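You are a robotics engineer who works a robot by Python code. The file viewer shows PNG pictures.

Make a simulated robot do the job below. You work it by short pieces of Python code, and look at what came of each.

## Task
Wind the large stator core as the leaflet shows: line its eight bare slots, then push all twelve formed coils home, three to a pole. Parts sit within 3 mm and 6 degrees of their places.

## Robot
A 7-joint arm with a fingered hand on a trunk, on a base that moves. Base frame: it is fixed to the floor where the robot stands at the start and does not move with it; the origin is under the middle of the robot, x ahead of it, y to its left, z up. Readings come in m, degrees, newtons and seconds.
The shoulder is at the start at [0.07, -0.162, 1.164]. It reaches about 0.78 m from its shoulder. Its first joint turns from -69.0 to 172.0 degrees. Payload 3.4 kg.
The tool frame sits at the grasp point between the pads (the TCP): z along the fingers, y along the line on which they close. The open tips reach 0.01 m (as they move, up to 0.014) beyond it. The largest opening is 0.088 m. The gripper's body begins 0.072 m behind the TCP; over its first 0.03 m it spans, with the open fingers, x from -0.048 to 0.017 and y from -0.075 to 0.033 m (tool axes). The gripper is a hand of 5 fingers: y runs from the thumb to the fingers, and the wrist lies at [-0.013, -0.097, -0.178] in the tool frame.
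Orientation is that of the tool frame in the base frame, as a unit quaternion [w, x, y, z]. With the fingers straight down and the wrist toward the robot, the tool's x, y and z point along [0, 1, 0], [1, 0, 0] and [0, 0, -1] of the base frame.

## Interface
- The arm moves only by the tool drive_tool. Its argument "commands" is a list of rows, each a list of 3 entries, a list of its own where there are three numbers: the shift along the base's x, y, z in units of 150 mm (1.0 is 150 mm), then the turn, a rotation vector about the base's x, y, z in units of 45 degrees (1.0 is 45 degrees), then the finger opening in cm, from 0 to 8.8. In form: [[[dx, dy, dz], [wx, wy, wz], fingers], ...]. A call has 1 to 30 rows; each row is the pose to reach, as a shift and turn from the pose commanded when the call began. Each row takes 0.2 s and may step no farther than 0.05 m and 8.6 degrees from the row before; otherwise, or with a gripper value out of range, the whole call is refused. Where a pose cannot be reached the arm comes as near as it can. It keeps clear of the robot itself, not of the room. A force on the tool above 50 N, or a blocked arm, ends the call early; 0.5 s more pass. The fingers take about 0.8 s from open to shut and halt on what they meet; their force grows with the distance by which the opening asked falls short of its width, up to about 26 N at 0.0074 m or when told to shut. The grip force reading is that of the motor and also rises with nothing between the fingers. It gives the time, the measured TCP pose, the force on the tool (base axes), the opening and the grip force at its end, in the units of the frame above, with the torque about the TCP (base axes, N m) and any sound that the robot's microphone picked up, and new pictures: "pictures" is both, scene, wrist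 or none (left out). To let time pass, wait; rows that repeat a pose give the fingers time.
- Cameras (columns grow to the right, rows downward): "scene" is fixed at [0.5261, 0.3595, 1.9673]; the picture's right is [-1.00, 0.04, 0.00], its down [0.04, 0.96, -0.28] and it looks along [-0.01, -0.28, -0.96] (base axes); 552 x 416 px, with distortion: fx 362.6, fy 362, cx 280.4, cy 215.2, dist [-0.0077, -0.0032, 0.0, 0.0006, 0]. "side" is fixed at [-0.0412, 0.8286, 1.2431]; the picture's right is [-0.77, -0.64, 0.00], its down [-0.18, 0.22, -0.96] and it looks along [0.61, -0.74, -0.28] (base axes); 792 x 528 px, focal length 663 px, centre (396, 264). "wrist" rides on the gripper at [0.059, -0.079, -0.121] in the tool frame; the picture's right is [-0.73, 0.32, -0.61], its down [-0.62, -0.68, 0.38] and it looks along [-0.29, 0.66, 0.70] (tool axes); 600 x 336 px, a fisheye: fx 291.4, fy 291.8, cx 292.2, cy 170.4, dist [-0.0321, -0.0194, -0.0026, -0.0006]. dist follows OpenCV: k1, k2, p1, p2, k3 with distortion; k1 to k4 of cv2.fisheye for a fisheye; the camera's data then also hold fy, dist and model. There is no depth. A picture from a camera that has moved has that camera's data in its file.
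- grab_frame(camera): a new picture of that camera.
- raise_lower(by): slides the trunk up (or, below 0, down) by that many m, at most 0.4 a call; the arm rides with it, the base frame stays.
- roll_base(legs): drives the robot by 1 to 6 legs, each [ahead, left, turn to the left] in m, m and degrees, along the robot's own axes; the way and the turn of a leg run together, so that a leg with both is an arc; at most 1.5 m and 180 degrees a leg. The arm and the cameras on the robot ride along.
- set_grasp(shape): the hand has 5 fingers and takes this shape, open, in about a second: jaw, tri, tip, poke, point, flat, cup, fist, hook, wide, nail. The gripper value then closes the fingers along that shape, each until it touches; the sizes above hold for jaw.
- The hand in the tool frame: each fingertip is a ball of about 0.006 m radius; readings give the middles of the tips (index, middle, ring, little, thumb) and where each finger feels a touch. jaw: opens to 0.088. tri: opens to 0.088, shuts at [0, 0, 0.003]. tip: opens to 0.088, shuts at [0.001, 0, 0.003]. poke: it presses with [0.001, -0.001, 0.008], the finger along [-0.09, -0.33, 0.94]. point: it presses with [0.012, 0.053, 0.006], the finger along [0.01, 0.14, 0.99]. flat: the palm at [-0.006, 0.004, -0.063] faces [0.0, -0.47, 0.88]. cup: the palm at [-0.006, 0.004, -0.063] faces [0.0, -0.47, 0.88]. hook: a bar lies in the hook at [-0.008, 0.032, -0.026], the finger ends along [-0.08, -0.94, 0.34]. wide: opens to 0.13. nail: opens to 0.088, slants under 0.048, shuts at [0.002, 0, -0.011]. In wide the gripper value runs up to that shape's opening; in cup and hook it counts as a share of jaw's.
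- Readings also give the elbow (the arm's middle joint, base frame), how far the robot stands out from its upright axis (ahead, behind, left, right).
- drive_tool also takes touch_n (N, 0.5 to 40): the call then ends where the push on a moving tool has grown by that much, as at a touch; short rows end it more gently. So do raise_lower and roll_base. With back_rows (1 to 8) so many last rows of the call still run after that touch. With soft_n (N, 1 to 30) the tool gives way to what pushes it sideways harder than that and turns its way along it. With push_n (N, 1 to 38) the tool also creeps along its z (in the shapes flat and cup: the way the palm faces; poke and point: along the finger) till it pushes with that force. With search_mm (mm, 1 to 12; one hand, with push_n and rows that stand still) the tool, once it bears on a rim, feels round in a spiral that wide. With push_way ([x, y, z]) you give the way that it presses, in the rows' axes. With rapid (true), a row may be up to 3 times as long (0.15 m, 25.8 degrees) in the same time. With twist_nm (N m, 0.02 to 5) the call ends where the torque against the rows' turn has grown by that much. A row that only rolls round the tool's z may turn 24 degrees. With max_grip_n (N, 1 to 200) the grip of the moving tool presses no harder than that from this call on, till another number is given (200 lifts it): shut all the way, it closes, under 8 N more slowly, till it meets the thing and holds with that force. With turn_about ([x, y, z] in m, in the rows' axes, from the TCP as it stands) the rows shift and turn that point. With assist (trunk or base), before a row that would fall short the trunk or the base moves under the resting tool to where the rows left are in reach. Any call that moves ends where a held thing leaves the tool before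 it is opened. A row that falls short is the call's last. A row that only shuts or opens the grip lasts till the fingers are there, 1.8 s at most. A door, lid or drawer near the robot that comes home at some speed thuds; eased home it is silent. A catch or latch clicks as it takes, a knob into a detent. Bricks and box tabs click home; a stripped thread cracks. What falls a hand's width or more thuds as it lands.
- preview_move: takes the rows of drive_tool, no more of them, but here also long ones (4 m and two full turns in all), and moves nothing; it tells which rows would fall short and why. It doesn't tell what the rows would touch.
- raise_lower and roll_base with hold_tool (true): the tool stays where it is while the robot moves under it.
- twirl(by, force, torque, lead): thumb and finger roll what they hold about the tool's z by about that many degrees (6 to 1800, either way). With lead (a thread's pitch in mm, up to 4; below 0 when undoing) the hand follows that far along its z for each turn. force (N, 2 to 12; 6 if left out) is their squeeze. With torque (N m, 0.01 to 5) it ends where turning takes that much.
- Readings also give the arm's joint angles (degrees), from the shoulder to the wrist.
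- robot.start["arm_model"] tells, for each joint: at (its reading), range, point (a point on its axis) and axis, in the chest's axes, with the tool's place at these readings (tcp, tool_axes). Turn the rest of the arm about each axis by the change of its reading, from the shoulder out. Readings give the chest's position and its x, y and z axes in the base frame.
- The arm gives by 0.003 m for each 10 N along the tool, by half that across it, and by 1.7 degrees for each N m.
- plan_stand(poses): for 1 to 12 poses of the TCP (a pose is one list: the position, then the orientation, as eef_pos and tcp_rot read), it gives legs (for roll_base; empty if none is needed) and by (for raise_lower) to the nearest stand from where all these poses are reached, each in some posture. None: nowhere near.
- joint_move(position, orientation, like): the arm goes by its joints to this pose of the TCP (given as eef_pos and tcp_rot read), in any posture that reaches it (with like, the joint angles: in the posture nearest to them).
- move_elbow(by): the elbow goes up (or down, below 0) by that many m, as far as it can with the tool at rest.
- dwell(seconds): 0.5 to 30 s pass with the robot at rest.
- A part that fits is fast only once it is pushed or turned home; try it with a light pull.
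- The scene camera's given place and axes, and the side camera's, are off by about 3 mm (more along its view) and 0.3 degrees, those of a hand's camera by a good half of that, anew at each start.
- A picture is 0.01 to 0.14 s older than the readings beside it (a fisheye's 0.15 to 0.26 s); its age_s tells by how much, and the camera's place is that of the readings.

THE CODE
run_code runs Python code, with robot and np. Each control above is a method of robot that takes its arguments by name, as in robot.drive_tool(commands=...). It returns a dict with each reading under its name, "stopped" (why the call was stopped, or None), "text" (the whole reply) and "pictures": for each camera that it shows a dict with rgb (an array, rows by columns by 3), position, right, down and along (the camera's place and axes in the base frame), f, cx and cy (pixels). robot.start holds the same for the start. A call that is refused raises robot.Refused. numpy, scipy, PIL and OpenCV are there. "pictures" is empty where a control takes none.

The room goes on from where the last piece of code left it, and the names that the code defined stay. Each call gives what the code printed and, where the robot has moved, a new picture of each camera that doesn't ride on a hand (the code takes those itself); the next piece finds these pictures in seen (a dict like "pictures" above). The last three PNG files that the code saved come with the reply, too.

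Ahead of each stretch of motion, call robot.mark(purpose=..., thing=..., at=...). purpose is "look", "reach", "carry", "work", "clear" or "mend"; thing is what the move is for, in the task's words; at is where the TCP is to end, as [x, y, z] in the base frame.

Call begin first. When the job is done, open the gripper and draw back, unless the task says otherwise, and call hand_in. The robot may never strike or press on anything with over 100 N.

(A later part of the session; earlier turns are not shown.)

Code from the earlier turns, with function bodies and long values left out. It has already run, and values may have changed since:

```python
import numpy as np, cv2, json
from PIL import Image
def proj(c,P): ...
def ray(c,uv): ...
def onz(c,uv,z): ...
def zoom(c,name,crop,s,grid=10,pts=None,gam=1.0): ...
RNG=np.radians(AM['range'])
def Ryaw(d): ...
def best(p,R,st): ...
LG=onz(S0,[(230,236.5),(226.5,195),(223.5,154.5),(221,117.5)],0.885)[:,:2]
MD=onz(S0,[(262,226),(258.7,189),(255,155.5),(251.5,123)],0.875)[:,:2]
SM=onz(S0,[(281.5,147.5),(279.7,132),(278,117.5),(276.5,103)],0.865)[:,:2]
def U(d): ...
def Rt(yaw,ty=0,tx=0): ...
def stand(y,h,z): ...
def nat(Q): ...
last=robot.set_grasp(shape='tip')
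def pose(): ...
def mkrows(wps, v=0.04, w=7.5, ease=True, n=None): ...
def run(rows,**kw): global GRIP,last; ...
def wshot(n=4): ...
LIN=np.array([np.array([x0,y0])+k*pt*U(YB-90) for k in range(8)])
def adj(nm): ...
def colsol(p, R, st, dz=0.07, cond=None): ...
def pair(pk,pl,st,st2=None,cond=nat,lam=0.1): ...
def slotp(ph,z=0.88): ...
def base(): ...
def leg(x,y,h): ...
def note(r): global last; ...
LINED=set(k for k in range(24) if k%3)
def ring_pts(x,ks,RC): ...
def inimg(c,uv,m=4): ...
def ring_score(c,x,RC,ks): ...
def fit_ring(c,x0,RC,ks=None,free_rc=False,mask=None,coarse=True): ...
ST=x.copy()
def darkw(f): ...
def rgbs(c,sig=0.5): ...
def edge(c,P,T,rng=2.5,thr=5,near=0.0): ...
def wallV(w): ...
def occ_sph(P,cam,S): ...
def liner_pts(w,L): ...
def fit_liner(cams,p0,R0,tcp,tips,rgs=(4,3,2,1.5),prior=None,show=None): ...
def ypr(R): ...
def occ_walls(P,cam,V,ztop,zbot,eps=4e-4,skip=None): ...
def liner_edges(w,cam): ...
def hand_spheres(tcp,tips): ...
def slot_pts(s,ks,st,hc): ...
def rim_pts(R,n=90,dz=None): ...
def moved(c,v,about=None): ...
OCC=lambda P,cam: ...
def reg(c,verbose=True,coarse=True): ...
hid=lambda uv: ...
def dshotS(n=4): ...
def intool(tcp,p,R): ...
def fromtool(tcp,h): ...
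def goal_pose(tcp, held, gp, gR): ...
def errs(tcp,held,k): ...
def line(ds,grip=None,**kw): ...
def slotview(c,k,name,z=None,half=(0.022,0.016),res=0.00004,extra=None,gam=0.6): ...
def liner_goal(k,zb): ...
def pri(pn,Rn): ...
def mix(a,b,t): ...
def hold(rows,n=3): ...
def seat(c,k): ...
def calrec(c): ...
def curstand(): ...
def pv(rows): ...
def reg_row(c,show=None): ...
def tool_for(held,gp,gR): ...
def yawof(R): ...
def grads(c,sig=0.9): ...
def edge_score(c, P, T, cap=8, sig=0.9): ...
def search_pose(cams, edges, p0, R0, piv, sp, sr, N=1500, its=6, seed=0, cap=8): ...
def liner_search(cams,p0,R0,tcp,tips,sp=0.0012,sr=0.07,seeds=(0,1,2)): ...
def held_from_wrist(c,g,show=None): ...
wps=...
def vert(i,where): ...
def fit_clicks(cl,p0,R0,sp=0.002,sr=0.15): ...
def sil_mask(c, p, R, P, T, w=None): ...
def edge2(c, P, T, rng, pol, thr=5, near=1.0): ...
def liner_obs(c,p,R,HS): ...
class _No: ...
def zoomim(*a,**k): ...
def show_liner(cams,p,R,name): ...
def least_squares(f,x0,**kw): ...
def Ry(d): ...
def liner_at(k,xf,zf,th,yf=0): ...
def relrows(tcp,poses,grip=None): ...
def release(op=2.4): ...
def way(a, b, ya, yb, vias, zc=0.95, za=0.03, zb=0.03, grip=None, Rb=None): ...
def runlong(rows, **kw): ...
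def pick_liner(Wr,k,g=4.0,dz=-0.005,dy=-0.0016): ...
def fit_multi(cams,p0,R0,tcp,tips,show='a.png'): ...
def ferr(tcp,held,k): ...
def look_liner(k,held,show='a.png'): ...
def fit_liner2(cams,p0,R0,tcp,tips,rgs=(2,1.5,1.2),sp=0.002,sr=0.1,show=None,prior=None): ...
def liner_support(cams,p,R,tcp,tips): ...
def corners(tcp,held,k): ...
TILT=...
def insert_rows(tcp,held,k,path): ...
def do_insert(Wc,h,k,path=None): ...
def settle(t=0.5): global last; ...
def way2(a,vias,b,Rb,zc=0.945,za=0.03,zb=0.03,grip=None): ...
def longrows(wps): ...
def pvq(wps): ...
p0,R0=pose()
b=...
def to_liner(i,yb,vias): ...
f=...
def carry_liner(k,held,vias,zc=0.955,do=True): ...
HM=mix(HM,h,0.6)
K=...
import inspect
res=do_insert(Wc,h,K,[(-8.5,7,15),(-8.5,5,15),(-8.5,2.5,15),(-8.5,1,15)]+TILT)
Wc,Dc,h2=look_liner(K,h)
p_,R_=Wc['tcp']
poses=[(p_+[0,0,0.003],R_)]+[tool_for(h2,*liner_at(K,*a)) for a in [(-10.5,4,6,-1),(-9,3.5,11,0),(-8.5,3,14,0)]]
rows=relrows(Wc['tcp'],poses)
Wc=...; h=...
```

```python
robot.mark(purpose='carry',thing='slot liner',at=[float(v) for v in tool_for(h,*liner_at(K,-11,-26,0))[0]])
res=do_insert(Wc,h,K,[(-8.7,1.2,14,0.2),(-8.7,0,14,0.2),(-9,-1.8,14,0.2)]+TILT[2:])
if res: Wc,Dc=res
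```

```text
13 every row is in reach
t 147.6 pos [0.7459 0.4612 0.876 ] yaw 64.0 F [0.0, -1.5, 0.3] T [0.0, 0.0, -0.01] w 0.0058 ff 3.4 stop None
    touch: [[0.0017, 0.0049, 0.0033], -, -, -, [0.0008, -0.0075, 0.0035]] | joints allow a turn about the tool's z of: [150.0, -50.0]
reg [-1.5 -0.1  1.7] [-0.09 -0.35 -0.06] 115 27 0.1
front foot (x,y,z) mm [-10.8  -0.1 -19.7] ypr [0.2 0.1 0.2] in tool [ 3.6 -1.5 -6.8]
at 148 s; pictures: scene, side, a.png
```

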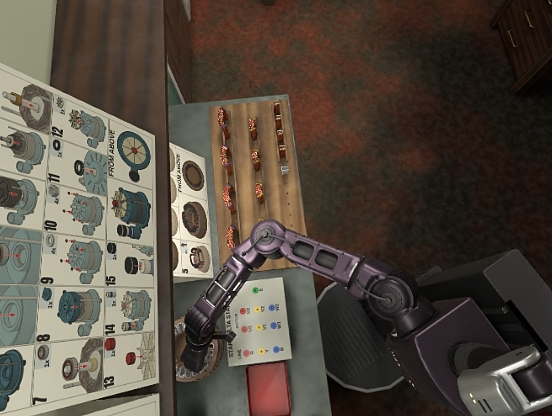

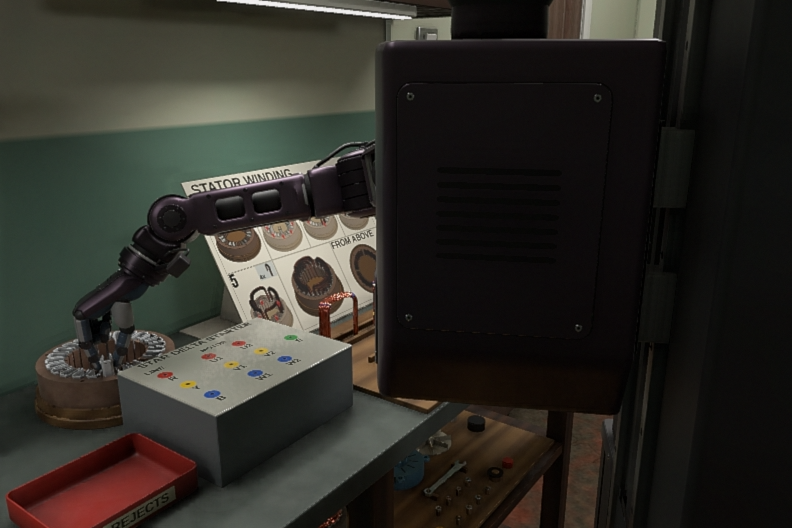

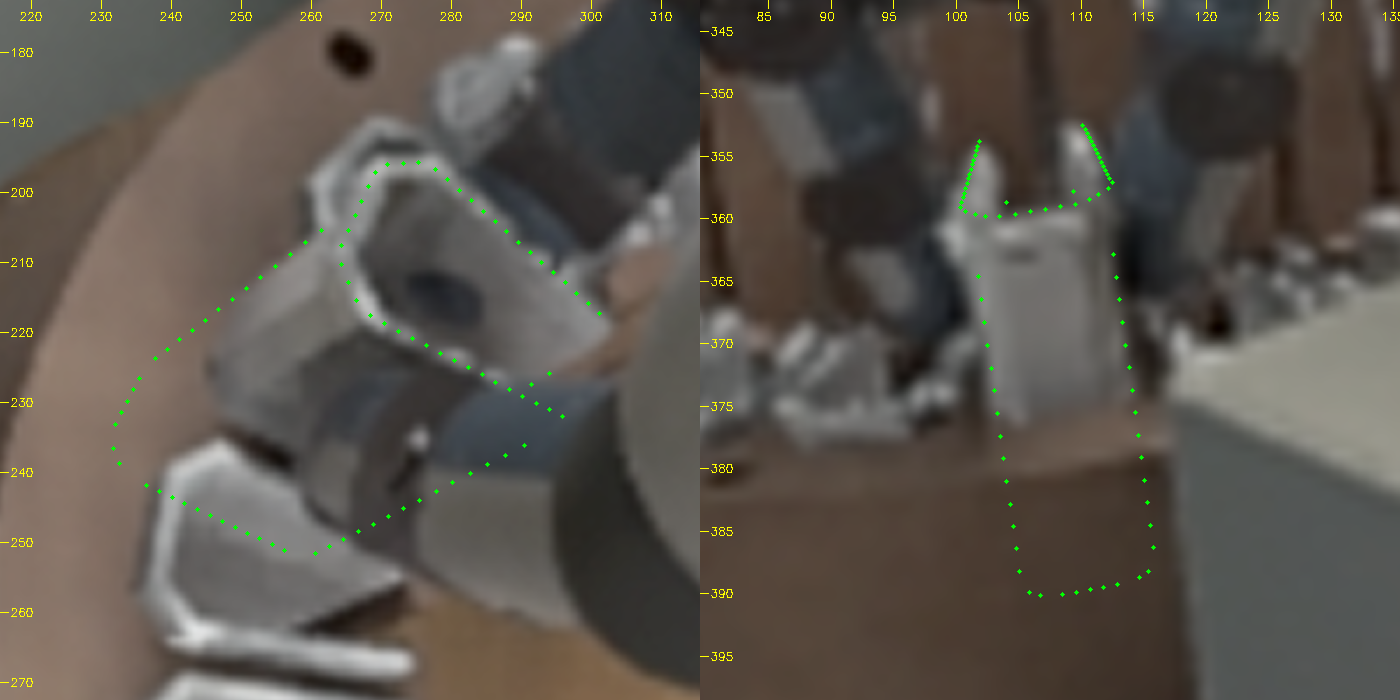

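```python
release(); settle(0.4)
Wq=reg(wshot(4)); seat(Wq,9); zoom(Wq,'a.png',(190,150,350,290),6)
LINED.add(9)
def unwrap(rows):
    out=[]; prev=np.zeros(3)
    for r in rows:
        v=np.array(r[1],float); n=np.linalg.norm(v)
        if n>1e-6:
            alt=v*(1-8/n)
            if np.linalg.norm(alt-prev)<np.linalg.norm(v-prev): v=alt
        prev=v; out.append([r[0],v.tolist(),r[2]])
    return out
def pvq(wps):
    rows=mkrows(wps,v=0.048,w=8.4,ease=False)
    if len(rows)>30: rows=mkrows(wps,n=30,ease=False)
    t=robot.preview_move(commands=unwrap(rows))['text'].split('\nfingertips')[0]; return t.startswith('every row is in reach'),len(rows),t
p0,R0=pose(); b=np.r_[LIN[7]+[0.0015,0],0.872]
wps=way2(p0,[(0.73,0.40,50),(0.71,0.24,-5),(0.62,0.0,-50)],b,Ryaw(-85.5),grip=2.4)
print(LIN[7],pvq(wps+[(b-[0,0,0.026],None,None)]))
```

```text
t 149.0 pos [0.7461 0.4612 0.8761] yaw 64.0 F [0.3, 0.6, -0.6] T [0.03, 0.01, 0.05] w 0.023 ff 0.1 stop None
    mean force: [-0.13, -0.12, 0.07] | joints allow a turn about the tool's z of: [150.0, -50.0]
Traceback (most recent call last):
  File "code82", line 1, in <module>
    release(); settle(0.4)
               ~~~~~~^^^^^
  File "code65", line 4, in settle
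    last=robot.dwell(seconds=t)
Refused: 0.4 is not a number from 0.5 to 30
at 149 s; pictures: scene, side
```

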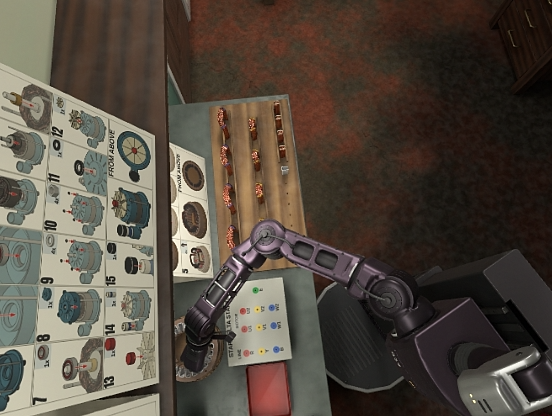

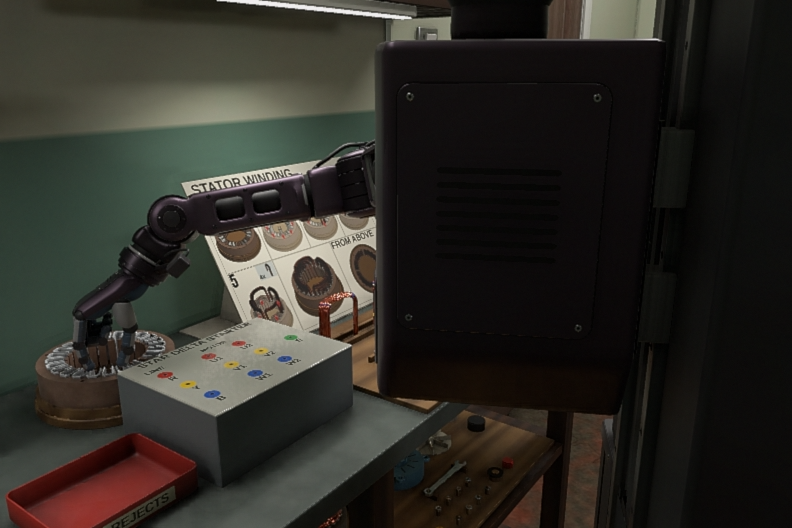

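```python
Wq=reg(wshot(4)); seat(Wq,9); zoom(Wq,'a.png',(190,150,350,290),6)
LINED.add(9)
def unwrap(rows):
    out=[]; prev=np.zeros(3)
    for r in rows:
        v=np.array(r[1],float); n=np.linalg.norm(v)
        if n>1e-6:
            alt=v*(1-8/n)
            if np.linalg.norm(alt-prev)<np.linalg.norm(v-prev): v=alt
        prev=v; out.append([r[0],v.tolist(),r[2]])
    return out
def pvq(wps):
    rows=mkrows(wps,v=0.048,w=8.4,ease=False)
    if len(rows)>30: rows=mkrows(wps,n=30,ease=False)
    t=robot.preview_move(commands=unwrap(rows))['text'].split('\nfingertips')[0]; return t.startswith('every row is in reach'),len(rows),t
p0,R0=pose(); b=np.r_[LIN[7]+[0.0015,0],0.872]
wps=way2(p0,[(0.73,0.40,50),(0.71,0.24,-5),(0.62,0.0,-50)],b,Ryaw(-85.5),grip=2.4)
print(LIN[7],pvq(wps+[(b-[0,0,0.026],None,None)]))
# whole round trip
gp,gR=tool_for(HM,*liner_at(12,-8.5,7.5,15)); print(gp,yawof(gR))
slotview(Wq,12,'b.png')
```

```text
reg [-1.4  0.1 -0.3] [ 0.01 -0.3  -0.04] 95 23 0.1
numpy/_core/fromnumeric.py:3860: RuntimeWarning: Mean of empty slice.
  return _methods._mean(a, axis=axis, dtype=dtype,
numpy/_core/_methods.py:144: RuntimeWarning: invalid value encountered in scalar divide
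  ret = ret.dtype.type(ret / rcount)
slot 9 cuff offset mm (at ring height) [214.    -7.96] yaw -8.9 0
[ 0.494  -0.1239] (True, 20, 'every row is in reach')
[0.746  0.4144 0.9095] 109.60088049386553
at 149 s; pictures: scene, side, a.png, b.png
```

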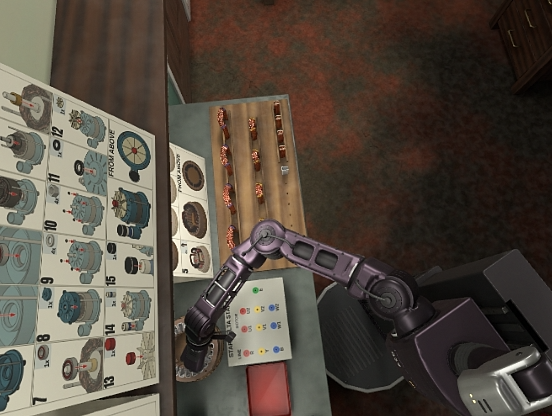

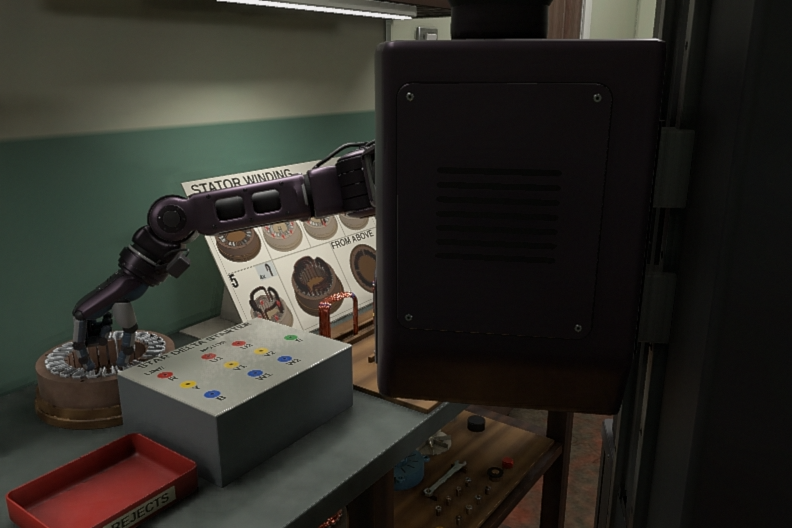

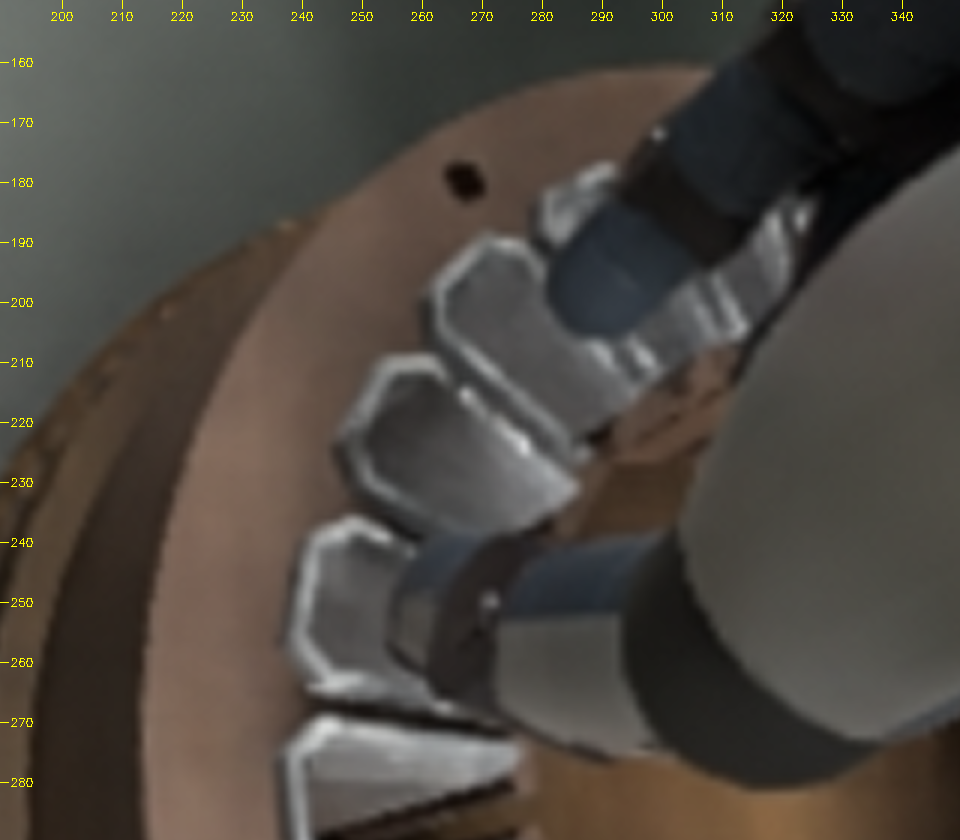

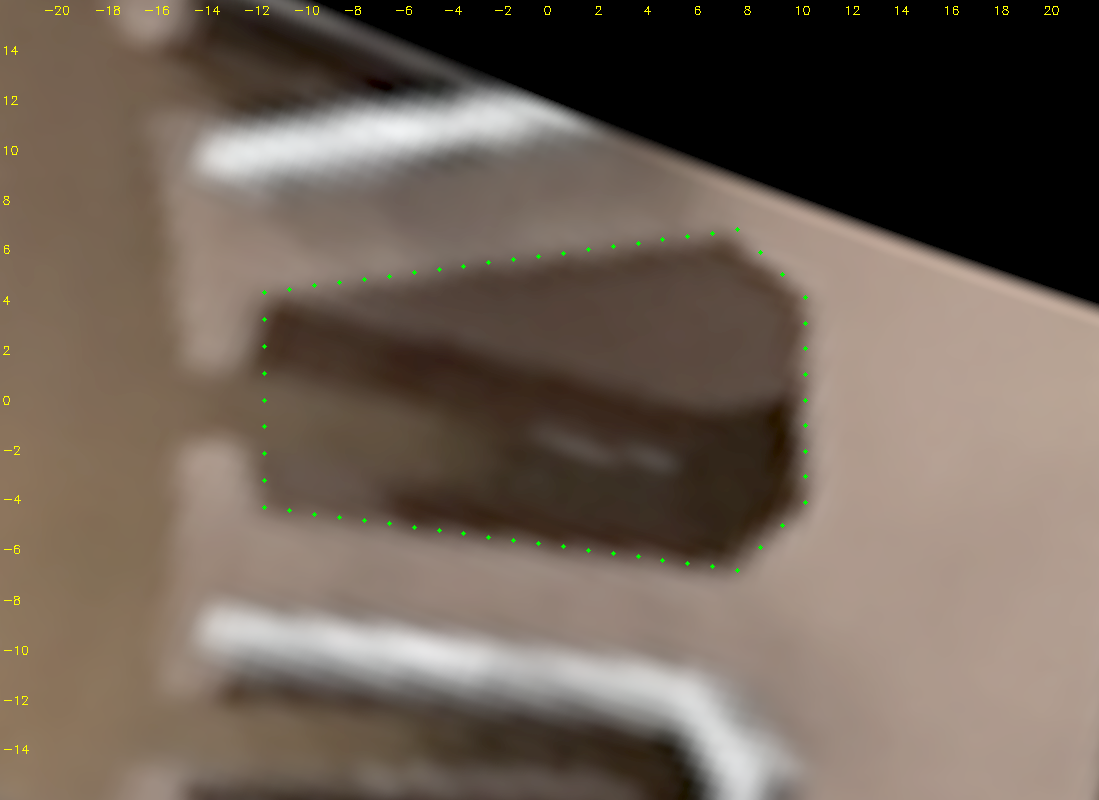

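```python
gp,gR=tool_for(HM,*liner_at(12,-8.5,7.5,15)); end=tool_for(HM,*liner_at(12,-11,-26,0))
vb=[(0.55,0,-60),(0.65,0.1,-10),(0.70,0.27,50),(0.74,0.38,100)]
w2_=way2(b-[0,0,0.026],vb,gp,gR,zc=0.955,za=0.04,zb=0.022)
allw=wps+[(b-[0,0,0.026],None,None)]+w2_+[(end[0],end[1],None)]
print(pvq(allw))
vb2=[(0.62,0.0,-50),(0.71,0.24,20),(0.735,0.36,80)]
w2_=way2(b-[0,0,0.026],vb2,gp,gR,zc=0.955,za=0.04,zb=0.022)
print(pvq(wps+[(b-[0,0,0.026],None,None)]+w2_+[(end[0],end[1],None)]))
```

```text
(True, 30, 'every row is in reach')
(True, 30, 'every row is in reach')
at 149 s; pictures: scene, side
```

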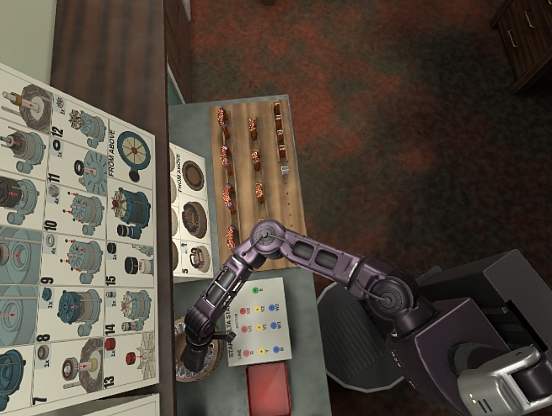

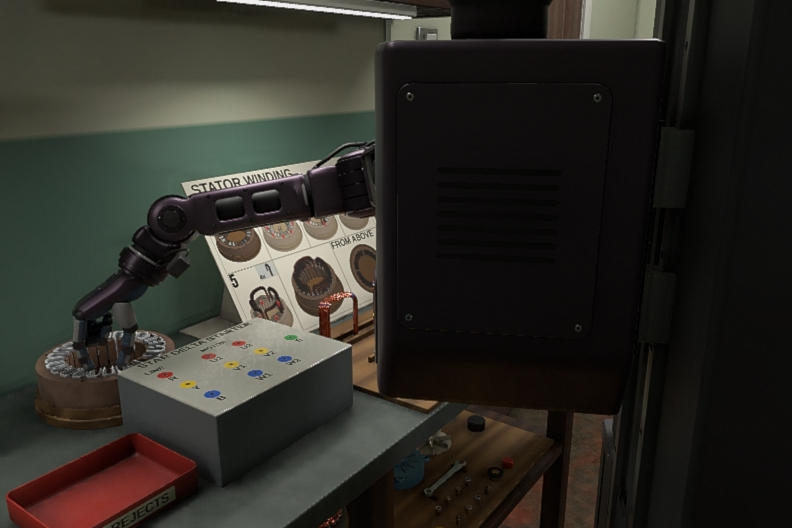

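```python
Wr=to_liner(7,-85.5,[(0.73,0.40,50),(0.71,0.24,-5),(0.62,0.0,-50)])
Image.fromarray(np.clip(Wr['rgb'],0,255).astype(np.uint8)).resize((1200,672),Image.LANCZOS).save('a.png'); W7=Wr
```

```text
20 every row is in reach
t 154.7 pos [ 0.4957 -0.1223  0.8735] yaw -85.3 F [-0.1, 0.4, -0.6] T [0.02, -0.04, 0.03] w 0.023 ff 0.1 stop None
    joints allow a turn about the tool's z of: [80.0, -130.0]
[61.8, 123.7, -114.1, 99.1, 50.4, -48.8, 119.6] [0.2997, 0.0162, 1.2459]
row reg [-0.3  0.3  1.5] [ 0.04  0.01 -0.01] 28 34 0.16
at 155 s; pictures: scene, side, b.png, a.png
```

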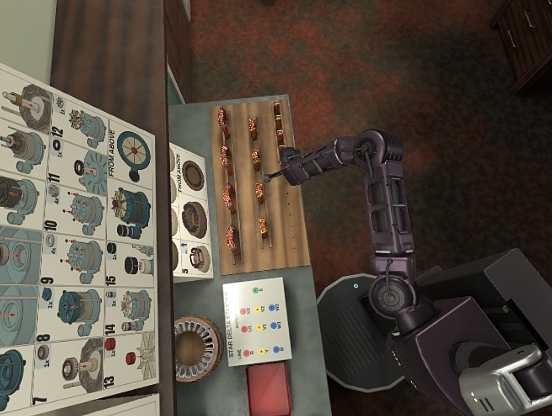

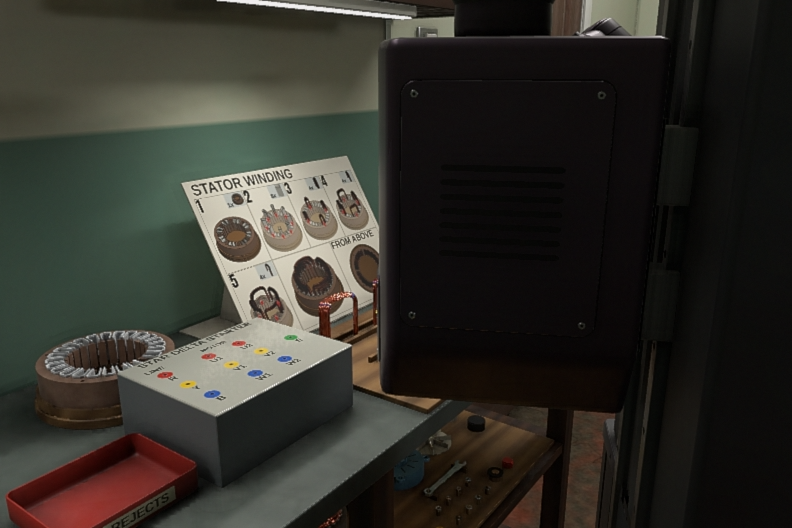

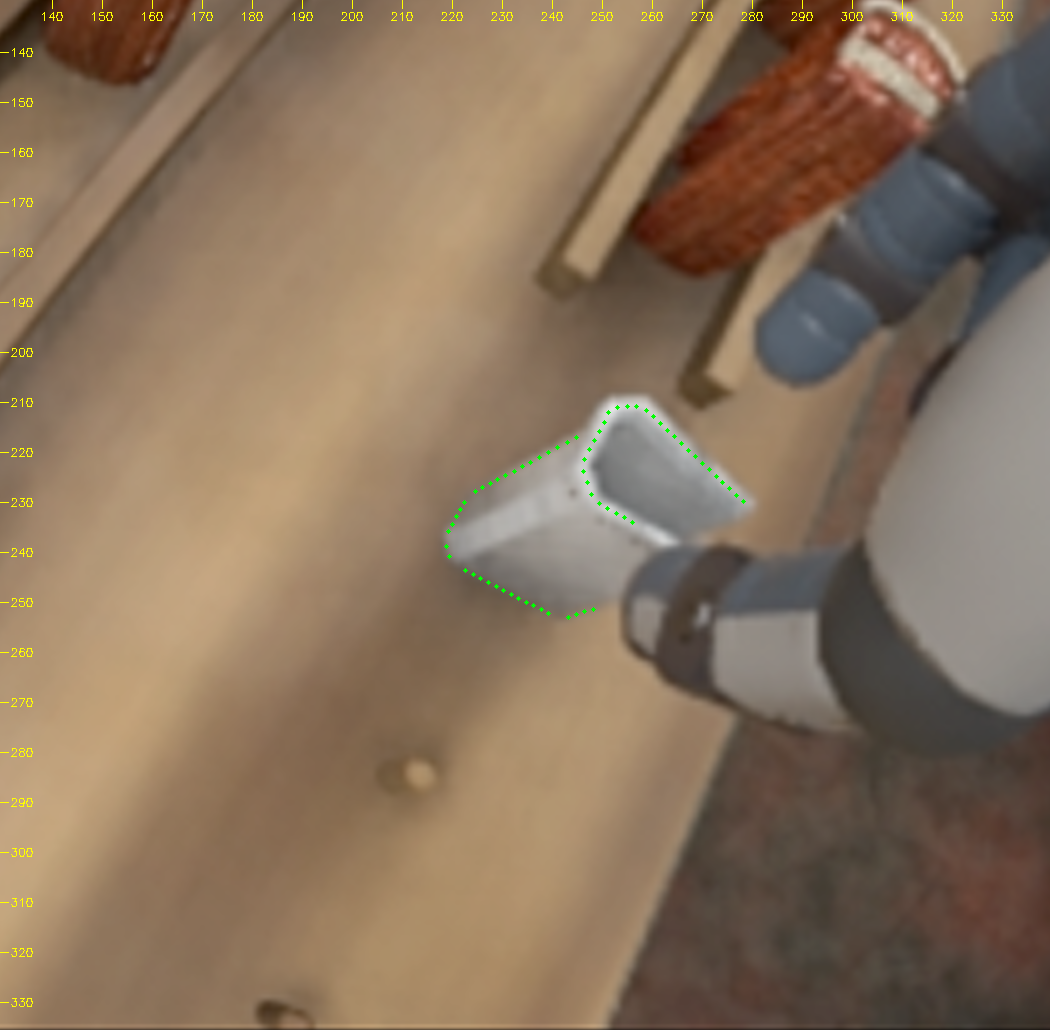

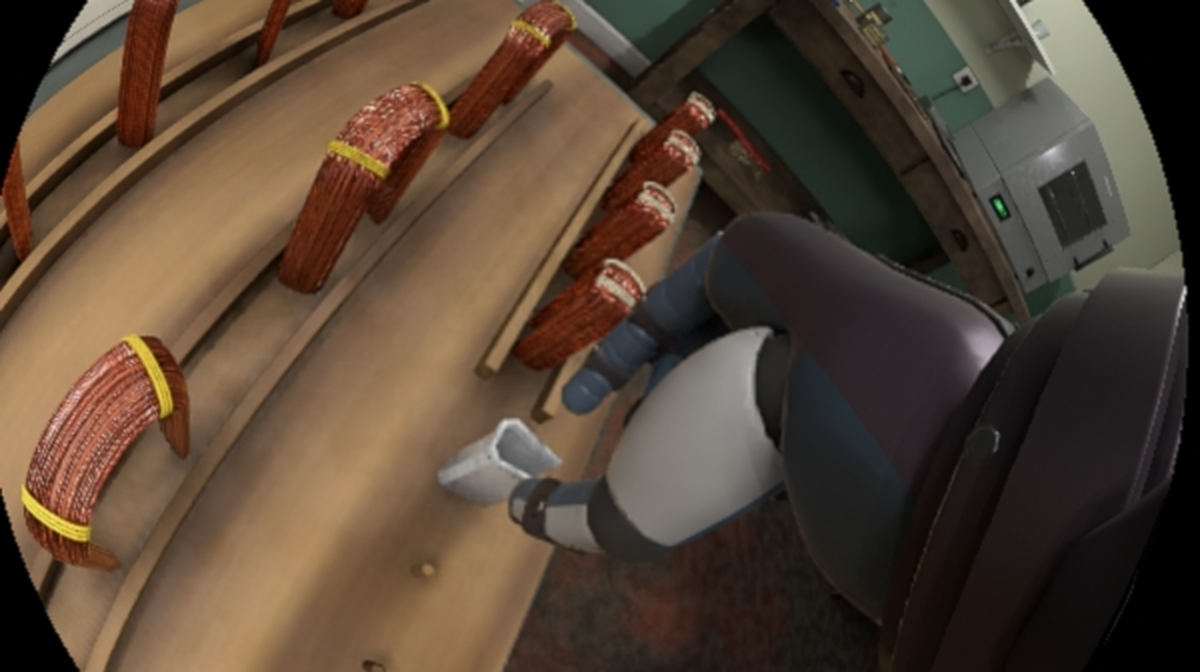

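```python
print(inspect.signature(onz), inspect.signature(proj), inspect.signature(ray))
f=onz(W7,(263,180),0.810); print('near foot of small coil',f, 'gap to liner',LIN[7][1]-f[1])
if LIN[7][1]-f[1]>0.04:
    pick_liner(Wr,7,g=3.5,dz=-0.004,dy=-0.0013)
    K=12
    res=carry_liner(K,HM,[(0.62,0.0,-50),(0.71,0.24,20),(0.735,0.36,80)])
    if res: Wc,Dc,h=res; corners(Wc['tcp'],h,K)
```

```text
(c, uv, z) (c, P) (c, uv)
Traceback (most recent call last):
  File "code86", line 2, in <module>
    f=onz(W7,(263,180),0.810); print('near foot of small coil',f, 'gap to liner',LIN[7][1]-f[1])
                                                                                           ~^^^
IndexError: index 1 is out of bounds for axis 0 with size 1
at 155 s; pictures: none, as the robot has not moved
```

```python
f=onz(W7,(263,180),0.810)[0]; print('near foot of small coil',f, 'gap to liner',LIN[7][1]-f[1])
if LIN[7][1]-f[1]>0.04:
    pick_liner(Wr,7,g=3.5,dz=-0.004,dy=-0.0013)
    K=12
    res=carry_liner(K,HM,[(0.62,0.0,-50),(0.71,0.24,20),(0.735,0.36,80)])
    if res: Wc,Dc,h=res; corners(Wc['tcp'],h,K)
```

```text
near foot of small coil [ 0.4999 -0.1842  0.81  ] gap to liner 0.06025912741246764
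shift [ -0.6  -3.1 -26.2]
t 157.6 pos [ 0.4945 -0.1259  0.8462] yaw -85.3 F [0.1, 0.1, 0.1] T [-0.02, 0.0, 0.02] w 0.0058 ff 3.7 stop None
    mean force: [0.12, -0.08, 0.24] | touch: [[0.0009, 0.0042, 0.0038], -, -, -, [0.0021, -0.0064, 0.0022]] | joints allow a turn about the tool's z of: [90.0, -130.0]
27 would fall short: row 25 (row 25: joint 5, 6 at its end (1 is at the shoulder); short by 0.005 m and 2.0 degrees; another posture of the arm reaches the last pose; with assist the robot looks for a place from which the rows are in reach)
at 158 s; pictures: scene, side
```

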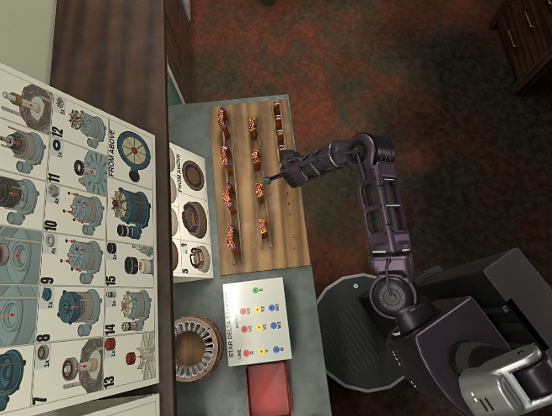

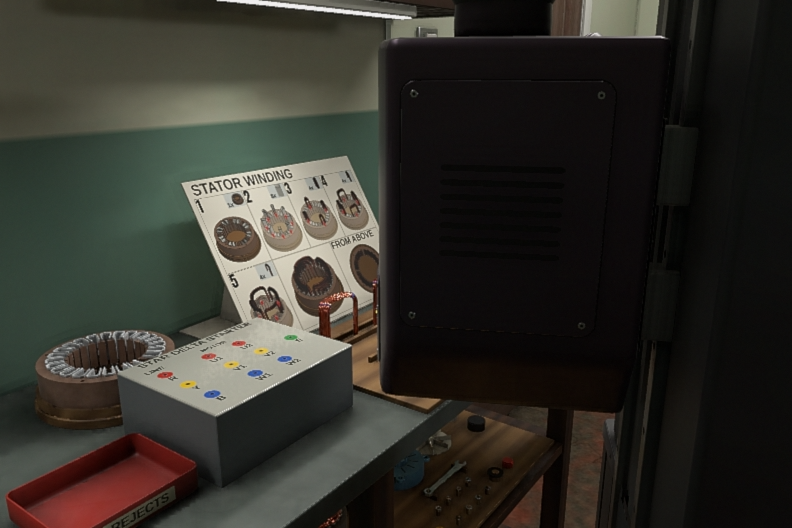

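```python
p0,R0=pose(); gp,gR=tool_for(HM,*liner_at(12,-8.5,7.5,15)); end=tool_for(HM,*liner_at(12,-11,-26,0))
for vb in [[(0.55,0,-60),(0.65,0.1,-10),(0.70,0.27,50),(0.74,0.38,100)],
           [(0.62,0.0,-50),(0.71,0.24,0),(0.735,0.38,60)],
           [(0.62,0.0,-40),(0.70,0.22,40),(0.73,0.34,100)],
           [(0.62,0.0,-30),(0.68,0.2,60),(0.73,0.34,110)],
           [(0.60,0.0,-60),(0.66,0.22,20),(0.70,0.36,90)]]:
    w=way2(p0,vb,gp,gR,zc=0.955,za=0.04,zb=0.022)
    print(vb,pvq(w+[(end[0],end[1],None)]))
```

```text
[(0.55, 0, -60), (0.65, 0.1, -10), (0.7, 0.27, 50), (0.74, 0.38, 100)] (False, 28, 'would fall short: row 26 (row 26: joint 6 at its end (1 is at the shoulder); short by 0.008 m and 2.0 degrees; another posture of the arm reaches the last pose; with assist the robot looks for a place from which the rows are in reach)')
[(0.62, 0.0, -50), (0.71, 0.24, 0), (0.735, 0.38, 60)] (False, 27, 'would fall short: row 25 (row 25: joint 5, 6 at its end (1 is at the shoulder); short by 0.005 m and 2.0 degrees; another posture of the arm reaches the last pose; with assist the robot looks for a place from which the rows are in reach)')
[(0.62, 0.0, -40), (0.7, 0.22, 40), (0.73, 0.34, 100)] (False, 28, 'would fall short: row 26 (row 26: joint 5, 6 at its end (1 is at the shoulder); short by 0.006 m and 1.0 degrees; another posture of the arm reaches the last pose; with assist the robot looks for a place from which the rows are in reach)')
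[(0.62, 0.0, -30), (0.68, 0.2, 60), (0.73, 0.34, 110)] (False, 29, 'would fall short: row 27 (row 27: joint 3, 6 at its end (1 is at the shoulder); short by 0.008 m and 1.0 degrees; another posture of the arm reaches the last pose; with assist the robot looks for a place from which the rows are in reach)')
[(0.6, 0.0, -60), (0.66, 0.22, 20), (0.7, 0.36, 90)] (False, 28, 'would fall short: row 26 (row 26: joint 5, 6 at its end (1 is at the shoulder); short by 0.005 m and 1.0 degrees; another posture of the arm reaches the last pose; with assist the robot looks for a place from which the rows are in reach)')
at 158 s; pictures: scene, side
```

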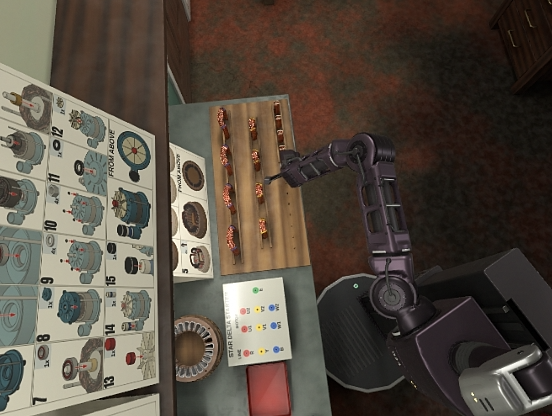

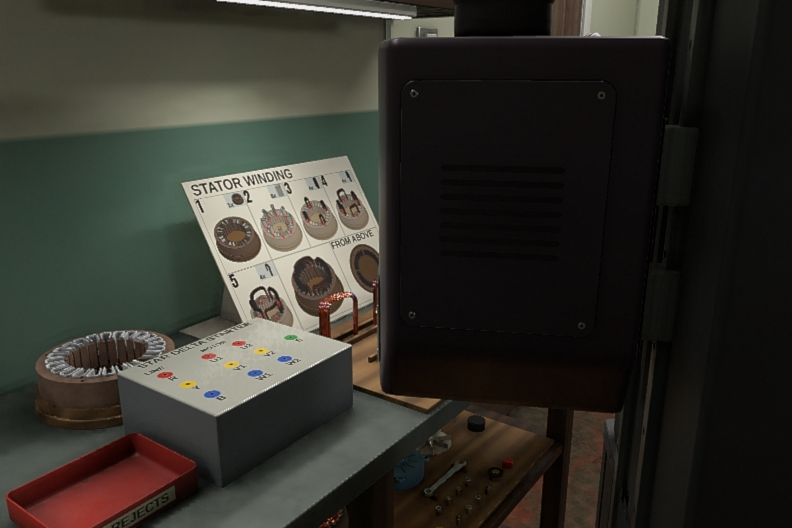

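```python
print(curstand(), np.degrees(RNG).round(0).tolist())
st=curstand()
ent=tool_for(HM,*liner_at(12,-8.5,0,15))
for z in [1.14,1.18,1.22,1.26,1.30]:
    s=(st[0],st[1],st[2],z)
    print(z,[ (round(float(best(*P,s)[0]),1)) for P in [(gp+[0,0,0.022],gR),(gp,gR),ent,end]], np.round(best(gp,gR,s)[1],0) if best(gp,gR,s)[1] is not None else None, np.round(best(gp,gR,s)[2],3) if best(gp,gR,s)[1] is not None else None)
for y in [0.42,0.3,0.2,0.1]:
    for hd in [30,45,60,75]:
        print(y,hd,[ round(float(min(best(*P,stand(y,hd,z))[0] for P in [(gp,gR),ent,end])),1) for z in [1.14,1.18,1.22,1.26,1.30,1.34]])
```

```text
(np.float64(0.1456), np.float64(0.4235), np.float64(29.8), 1.1845) [[-66.0, 170.0], [-23.0, 147.0], [-147.0, 147.0], [2.0, 144.0], [-164.0, 164.0], [-81.0, 81.0], [-172.0, 172.0]]
1.14 [-1.0, -1.0, -1.0, 19.2] None None
1.18 [-1.0, -1.0, -1.0, 21.9] None None
1.22 [-1.0, -1.0, -1.0, 22.8] None None
1.26 [-1.0, -1.0, -1.0, 22.8] None None
1.3 [-1.0, -1.0, -1.0, 20.8] None None
0.42 30 [-1.0, -1.0, -1.0, -1.0, -1.0, -1.0]
0.42 45 [0.5, 1.2, 2.1, -1.0, -1.0, -1.0]
0.42 60 [0.7, 2.5, 2.2, 1.3, -1.0, -1.0]
0.42 75 [-1.0, -1.0, -1.0, -1.0, -1.0, -1.0]
0.3 30 [-1.0, -1.0, -1.0, -1.0, -1.0, -1.0]
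0.3 45 [6.3, 8.2, 8.4, 4.8, -1.0, -1.0]
0.3 60 [10.2, 9.0, 11.5, 11.5, 7.2, -1.0]
0.3 75 [8.1, 10.0, 10.9, 10.0, 6.3, -1.0]
0.2 30 [-1.0, -1.0, -1.0, -1.0, -1.0, -1.0]
0.2 45 [5.3, 4.8, -1.0, -1.0, -1.0, -1.0]
0.2 60 [10.5, 12.7, 13.3, 11.0, -1.0, -1.0]
0.2 75 [13.0, 11.6, 13.9, 13.8, 8.5, -1.0]
0.1 30 [-1.0, -1.0, -1.0, -1.0, -1.0, -1.0]
0.1 45 [-1.0, -1.0, -1.0, -1.0, -1.0, -1.0]
0.1 60 [5.5, -1.0, -1.0, -1.0, -1.0, -1.0]
0.1 75 [10.1, 12.1, 11.0, -1.0, -1.0, -1.0]
at 158 s; pictures: none, as the robot has not moved
```

```python
PH=[ST[3]+22.5+90*j for j in range(4)]; PH=[(a+180)%360-180 for a in PH]; print(PH)
def mg(p,R,st):
    a=colsol(p,R,st,cond=nat)
    return -1 if a is None else int(a[2].max())
def place_pose(j,flip=0,ty=0,z=0.872,r=0.068): return np.r_[ST[:2]+r*U(PH[j]),z],Rt(PH[j]+180*flip,ty)
import time; t0=time.time()
print('stand | lin12 | places j0 j1 j1(-20) j2 j2(+20) j3 | flipped j0 j1 j2 j3 | picks S0 S3 M0 M3 L0 L3 | flipped S0 S3 M0 M1 M3 L0 L3')
for y in [0.05,0.15,0.25]:
  for hd in [50,65,80]:
    for z in [1.18,1.26,1.34]:
        st=stand(y,hd,z)
        a=[mg(*ent,st)]
        b_=[mg(*place_pose(0),st),mg(*place_pose(1),st),mg(*place_pose(1,0,-20),st),mg(*place_pose(2),st),mg(*place_pose(2,0,20),st),mg(*place_pose(3),st)]
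        c_=[mg(*place_pose(j,1),st) for j in range(4)]
        pk=[(SM[0],.862),(SM[3],.862),(MD[0],.872),(MD[3],.872),(LG[0],.882),(LG[3],.882)]
        d_=[mg(np.r_[q,zz],Rt(4.5),st) for q,zz in pk]
        pk=[(SM[0],.862),(SM[3],.862),(MD[0],.872),(MD[1],.872),(MD[3],.872),(LG[0],.882),(LG[3],.882)]
        e_=[mg(np.r_[q,zz],Rt(184.5),st) for q,zz in pk]
        print((y,hd,z),a,b_,c_,d_,e_)
print(time.time()-t0)
```

```text
[np.float64(41.46527716671855), np.float64(131.46527716671858), np.float64(-138.53472283328142), np.float64(-48.53472283328142)]
stand | lin12 | places j0 j1 j1(-20) j2 j2(+20) j3 | flipped j0 j1 j2 j3 | picks S0 S3 M0 M3 L0 L3 | flipped S0 S3 M0 M1 M3 L0 L3
(0.05, 50, 1.18) [-1] [-1, -1, -1, -1, -1, -1] [-1, -1, 30, -1] [-1, 1, -1, 20, 5, 23] [16, 27, 9, 19, 18, -1, -1]
(0.05, 50, 1.26) [-1] [-1, -1, -1, -1, -1, -1] [-1, -1, 36, -1] [3, -1, -1, 24, 3, 34] [26, 32, 8, 10, 23, 0, -1]
(0.05, 50, 1.34) [-1] [-1, -1, -1, -1, -1, -1] [-1, -1, 40, -1] [2, 2, 0, 22, 7, 39] [37, 30, 8, 13, 19, -1, -1]
(0.05, 65, 1.18) [-1] [-1, -1, 23, -1, -1, -1] [-1, -1, 28, -1] [-1, -1, -1, 0, 1, 9] [20, 13, 22, 18, 16, 1, -1]
(0.05, 65, 1.26) [-1] [-1, -1, -1, -1, -1, -1] [-1, -1, 36, -1] [-1, -1, -1, -1, 7, 7] [12, 20, 0, 21, 16, -1, -1]
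(0.05, 65, 1.34) [-1] [-1, -1, -1, -1, -1, -1] [-1, -1, 42, -1] [-1, -1, 2, 3, 9, 16] [-1, 20, 6, -1, -1, -1, -1]
(0.05, 80, 1.18) [5] [31, -1, 29, -1, -1, -1] [-1, -1, 31, -1] [-1, -1, -1, -1, 1, -1] [26, -1, 18, 16, 1, 9, -1]
(0.05, 80, 1.26) [-1] [-1, -1, -1, -1, -1, -1] [-1, -1, 36, -1] [-1, -1, -1, -1, 7, -1] [33, 5, 15, 9, 3, -1, -1]
(0.05, 80, 1.34) [-1] [-1, -1, -1, -1, -1, -1] [-1, -1, 44, -1] [-1, -1, -1, 0, -1, 8] [-1, -1, -1, -1, -1, -1, -1]
(0.15, 50, 1.18) [-1] [27, -1, 29, -1, -1, -1] [-1, -1, 30, -1] [5, 1, -1, 11, 3, 21] [20, 6, 19, 18, 6, 8, -1]
(0.15, 50, 1.26) [-1] [-1, -1, -1, -1, -1, -1] [-1, -1, 36, -1] [-1, 0, -1, 10, 9, 20] [33, 6, 9, 27, 7, -1, -1]
(0.15, 50, 1.34) [-1] [-1, -1, -1, -1, -1, -1] [-1, -1, 42, -1] [1, -1, 7, 13, 20, -1] [40, -1, 14, 21, -1, -1, -1]
(0.15, 65, 1.18) [8] [37, -1, 31, -1, -1, 0] [-1, -1, 26, -1] [-1, -1, -1, -1, 3, 8] [29, -1, 19, 17, -1, 7, -1]
(0.15, 65, 1.26) [7] [32, -1, 36, -1, -1, 7] [-1, -1, 37, -1] [-1, -1, -1, -1, 9, -1] [4, -1, 21, 30, -1, -1, -1]
(0.15, 65, 1.34) [-1] [-1, -1, -1, -1, -1, -1] [-1, -1, 43, -1] [-1, -1, -1, 6, -1, -1] [-1, -1, -1, -1, -1, -1, -1]
(0.15, 80, 1.18) [6] [36, 6, 28, -1, -1, -1] [-1, -1, 34, -1] [-1, -1, -1, -1, 7, -1] [6, -1, 16, 24, -1, 9, -1]
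(0.15, 80, 1.26) [11] [44, -1, 38, -1, -1, 7] [-1, 2, 25, -1] [-1, -1, 0, -1, 11, -1] [15, -1, 13, 5, -1, 4, -1]
(0.15, 80, 1.34) [-1] [-1, -1, -1, -1, -1, -1] [-1, -1, 30, -1] [-1, -1, -1, -1, -1, -1] [20, -1, -1, 0, -1, -1, -1]
(0.25, 50, 1.18) [6] [38, 4, 30, -1, -1, 4] [-1, -1, 31, -1] [2, -1, -1, 11, 10, -1] [23, -1, 18, 19, -1, 8, -1]
(0.25, 50, 1.26) [7] [41, -1, 34, -1, -1, 9] [-1, 4, 40, -1] [-1, -1, 3, -1, 16, -1] [23, -1, 27, 27, -1, -1, -1]
(0.25, 50, 1.34) [-1] [-1, -1, -1, -1, -1, -1] [-1, -1, 47, -1] [3, -1, 14, -1, 10, -1] [15, -1, 19, 22, -1, 2, -1]
(0.25, 65, 1.18) [4] [36, 8, 27, -1, -1, -1] [-1, -1, 31, -1] [-1, -1, 2, -1, 11, -1] [6, -1, 16, 20, -1, 8, -1]
(0.25, 65, 1.26) [11] [48, 7, 36, -1, -1, 8] [-1, -1, -1, -1] [-1, -1, 9, -1, 16, -1] [13, -1, 30, 25, -1, 8, -1]
(0.25, 65, 1.34) [-1] [27, -1, 33, -1, -1, 10] [-1, -1, 38, -1] [0, -1, 9, -1, -1, -1] [-1, -1, -1, 17, -1, -1, -1]
(0.25, 80, 1.18) [7] [45, 8, 36, -1, -1, 20] [-1, 10, 22, -1] [-1, -1, -1, -1, 17, -1] [-1, -1, 24, 5, -1, 6, -1]
(0.25, 80, 1.26) [10] [52, 11, 38, -1, -1, 4] [-1, -1, 24, -1] [-1, -1, -1, -1, 2, -1] [-1, -1, 7, 9, -1, 8, -1]
(0.25, 80, 1.34) [-1] [34, -1, 31, -1, -1, 9] [-1, -1, 2, -1] [-1, -1, -1, -1, -1, -1] [-1, -1, -1, 13, -1, -1, -1]
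2.047849178314209
at 158 s; pictures: none, as the robot has not moved
```

```python
YS=np.round(np.arange(-0.2,0.71,0.1),2); HS=[-10,10,30,50,65,80]; ZS=[1.12,1.2,1.28,1.36]; TYS=[-24,-12,0,12,24]
STS=[(y,hd,z) for y in YS for hd in HS for z in ZS]
COILS=[('S%d'%i,np.r_[SM[i],.862]) for i in range(4)]+[('M%d'%i,np.r_[MD[i],.872]) for i in range(4)]+[('L%d'%i,np.r_[LG[i],.882]) for i in range(4)]
t0=time.time(); PL={}
for j in range(4):
    for f in (0,1):
        for ty in TYS:
            PL[j,f,ty]=np.array([mg(*place_pose(j,f,ty),stand(*s)) for s in STS])
print(time.time()-t0)
for j in range(4):
    for f in (0,1):
        print(j,f,[(ty,int(PL[j,f,ty].max()),tuple(float(v) for v in STS[PL[j,f,ty].argmax()])) for ty in TYS])
```

```text
15.354830026626587
0 0 [(-24, 50, (0.5, 65.0, 1.36)), (-12, 55, (0.4, 65.0, 1.28)), (0, 53, (0.3, 65.0, 1.28)), (12, 49, (0.2, 80.0, 1.2)), (24, 43, (0.3, 80.0, 1.2))]
0 1 [(-24, -1, (-0.2, -10.0, 1.12)), (-12, -1, (-0.2, -10.0, 1.12)), (0, -1, (-0.2, -10.0, 1.12)), (12, -1, (-0.2, -10.0, 1.12)), (24, -1, (-0.2, -10.0, 1.12))]
1 0 [(-24, 43, (0.2, 80.0, 1.2)), (-12, 29, (0.2, 80.0, 1.28)), (0, 11, (0.3, 80.0, 1.2)), (12, -1, (-0.2, -10.0, 1.12)), (24, -1, (-0.2, -10.0, 1.12))]
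1 1 [(-24, 36, (0.7, 80.0, 1.28)), (-12, 42, (0.7, 65.0, 1.36)), (0, 35, (0.6, 65.0, 1.28)), (12, 37, (0.7, 80.0, 1.36)), (24, 41, (0.7, 65.0, 1.36))]
2 0 [(-24, -1, (-0.2, -10.0, 1.12)), (-12, -1, (-0.2, -10.0, 1.12)), (0, 8, (0.5, 80.0, 1.2)), (12, 20, (0.6, 80.0, 1.2)), (24, 32, (0.6, 80.0, 1.2))]
2 1 [(-24, 59, (0.6, 30.0, 1.36)), (-12, 57, (0.5, 30.0, 1.36)), (0, 58, (0.5, 30.0, 1.36)), (12, 59, (0.3, 50.0, 1.36)), (24, 62, (0.0, 80.0, 1.28))]
3 0 [(-24, 33, (0.6, 80.0, 1.12)), (-12, 37, (0.6, 65.0, 1.2)), (0, 45, (0.6, 65.0, 1.28)), (12, 44, (0.6, 65.0, 1.28)), (24, 41, (0.7, 30.0, 1.2))]
3 1 [(-24, 17, (0.1, 80.0, 1.2)), (-12, -1, (-0.2, -10.0, 1.12)), (0, -1, (-0.2, -10.0, 1.12)), (12, -1, (-0.2, -10.0, 1.12)), (24, -1, (-0.2, -10.0, 1.12))]
at 158 s; pictures: none, as the robot has not moved
```

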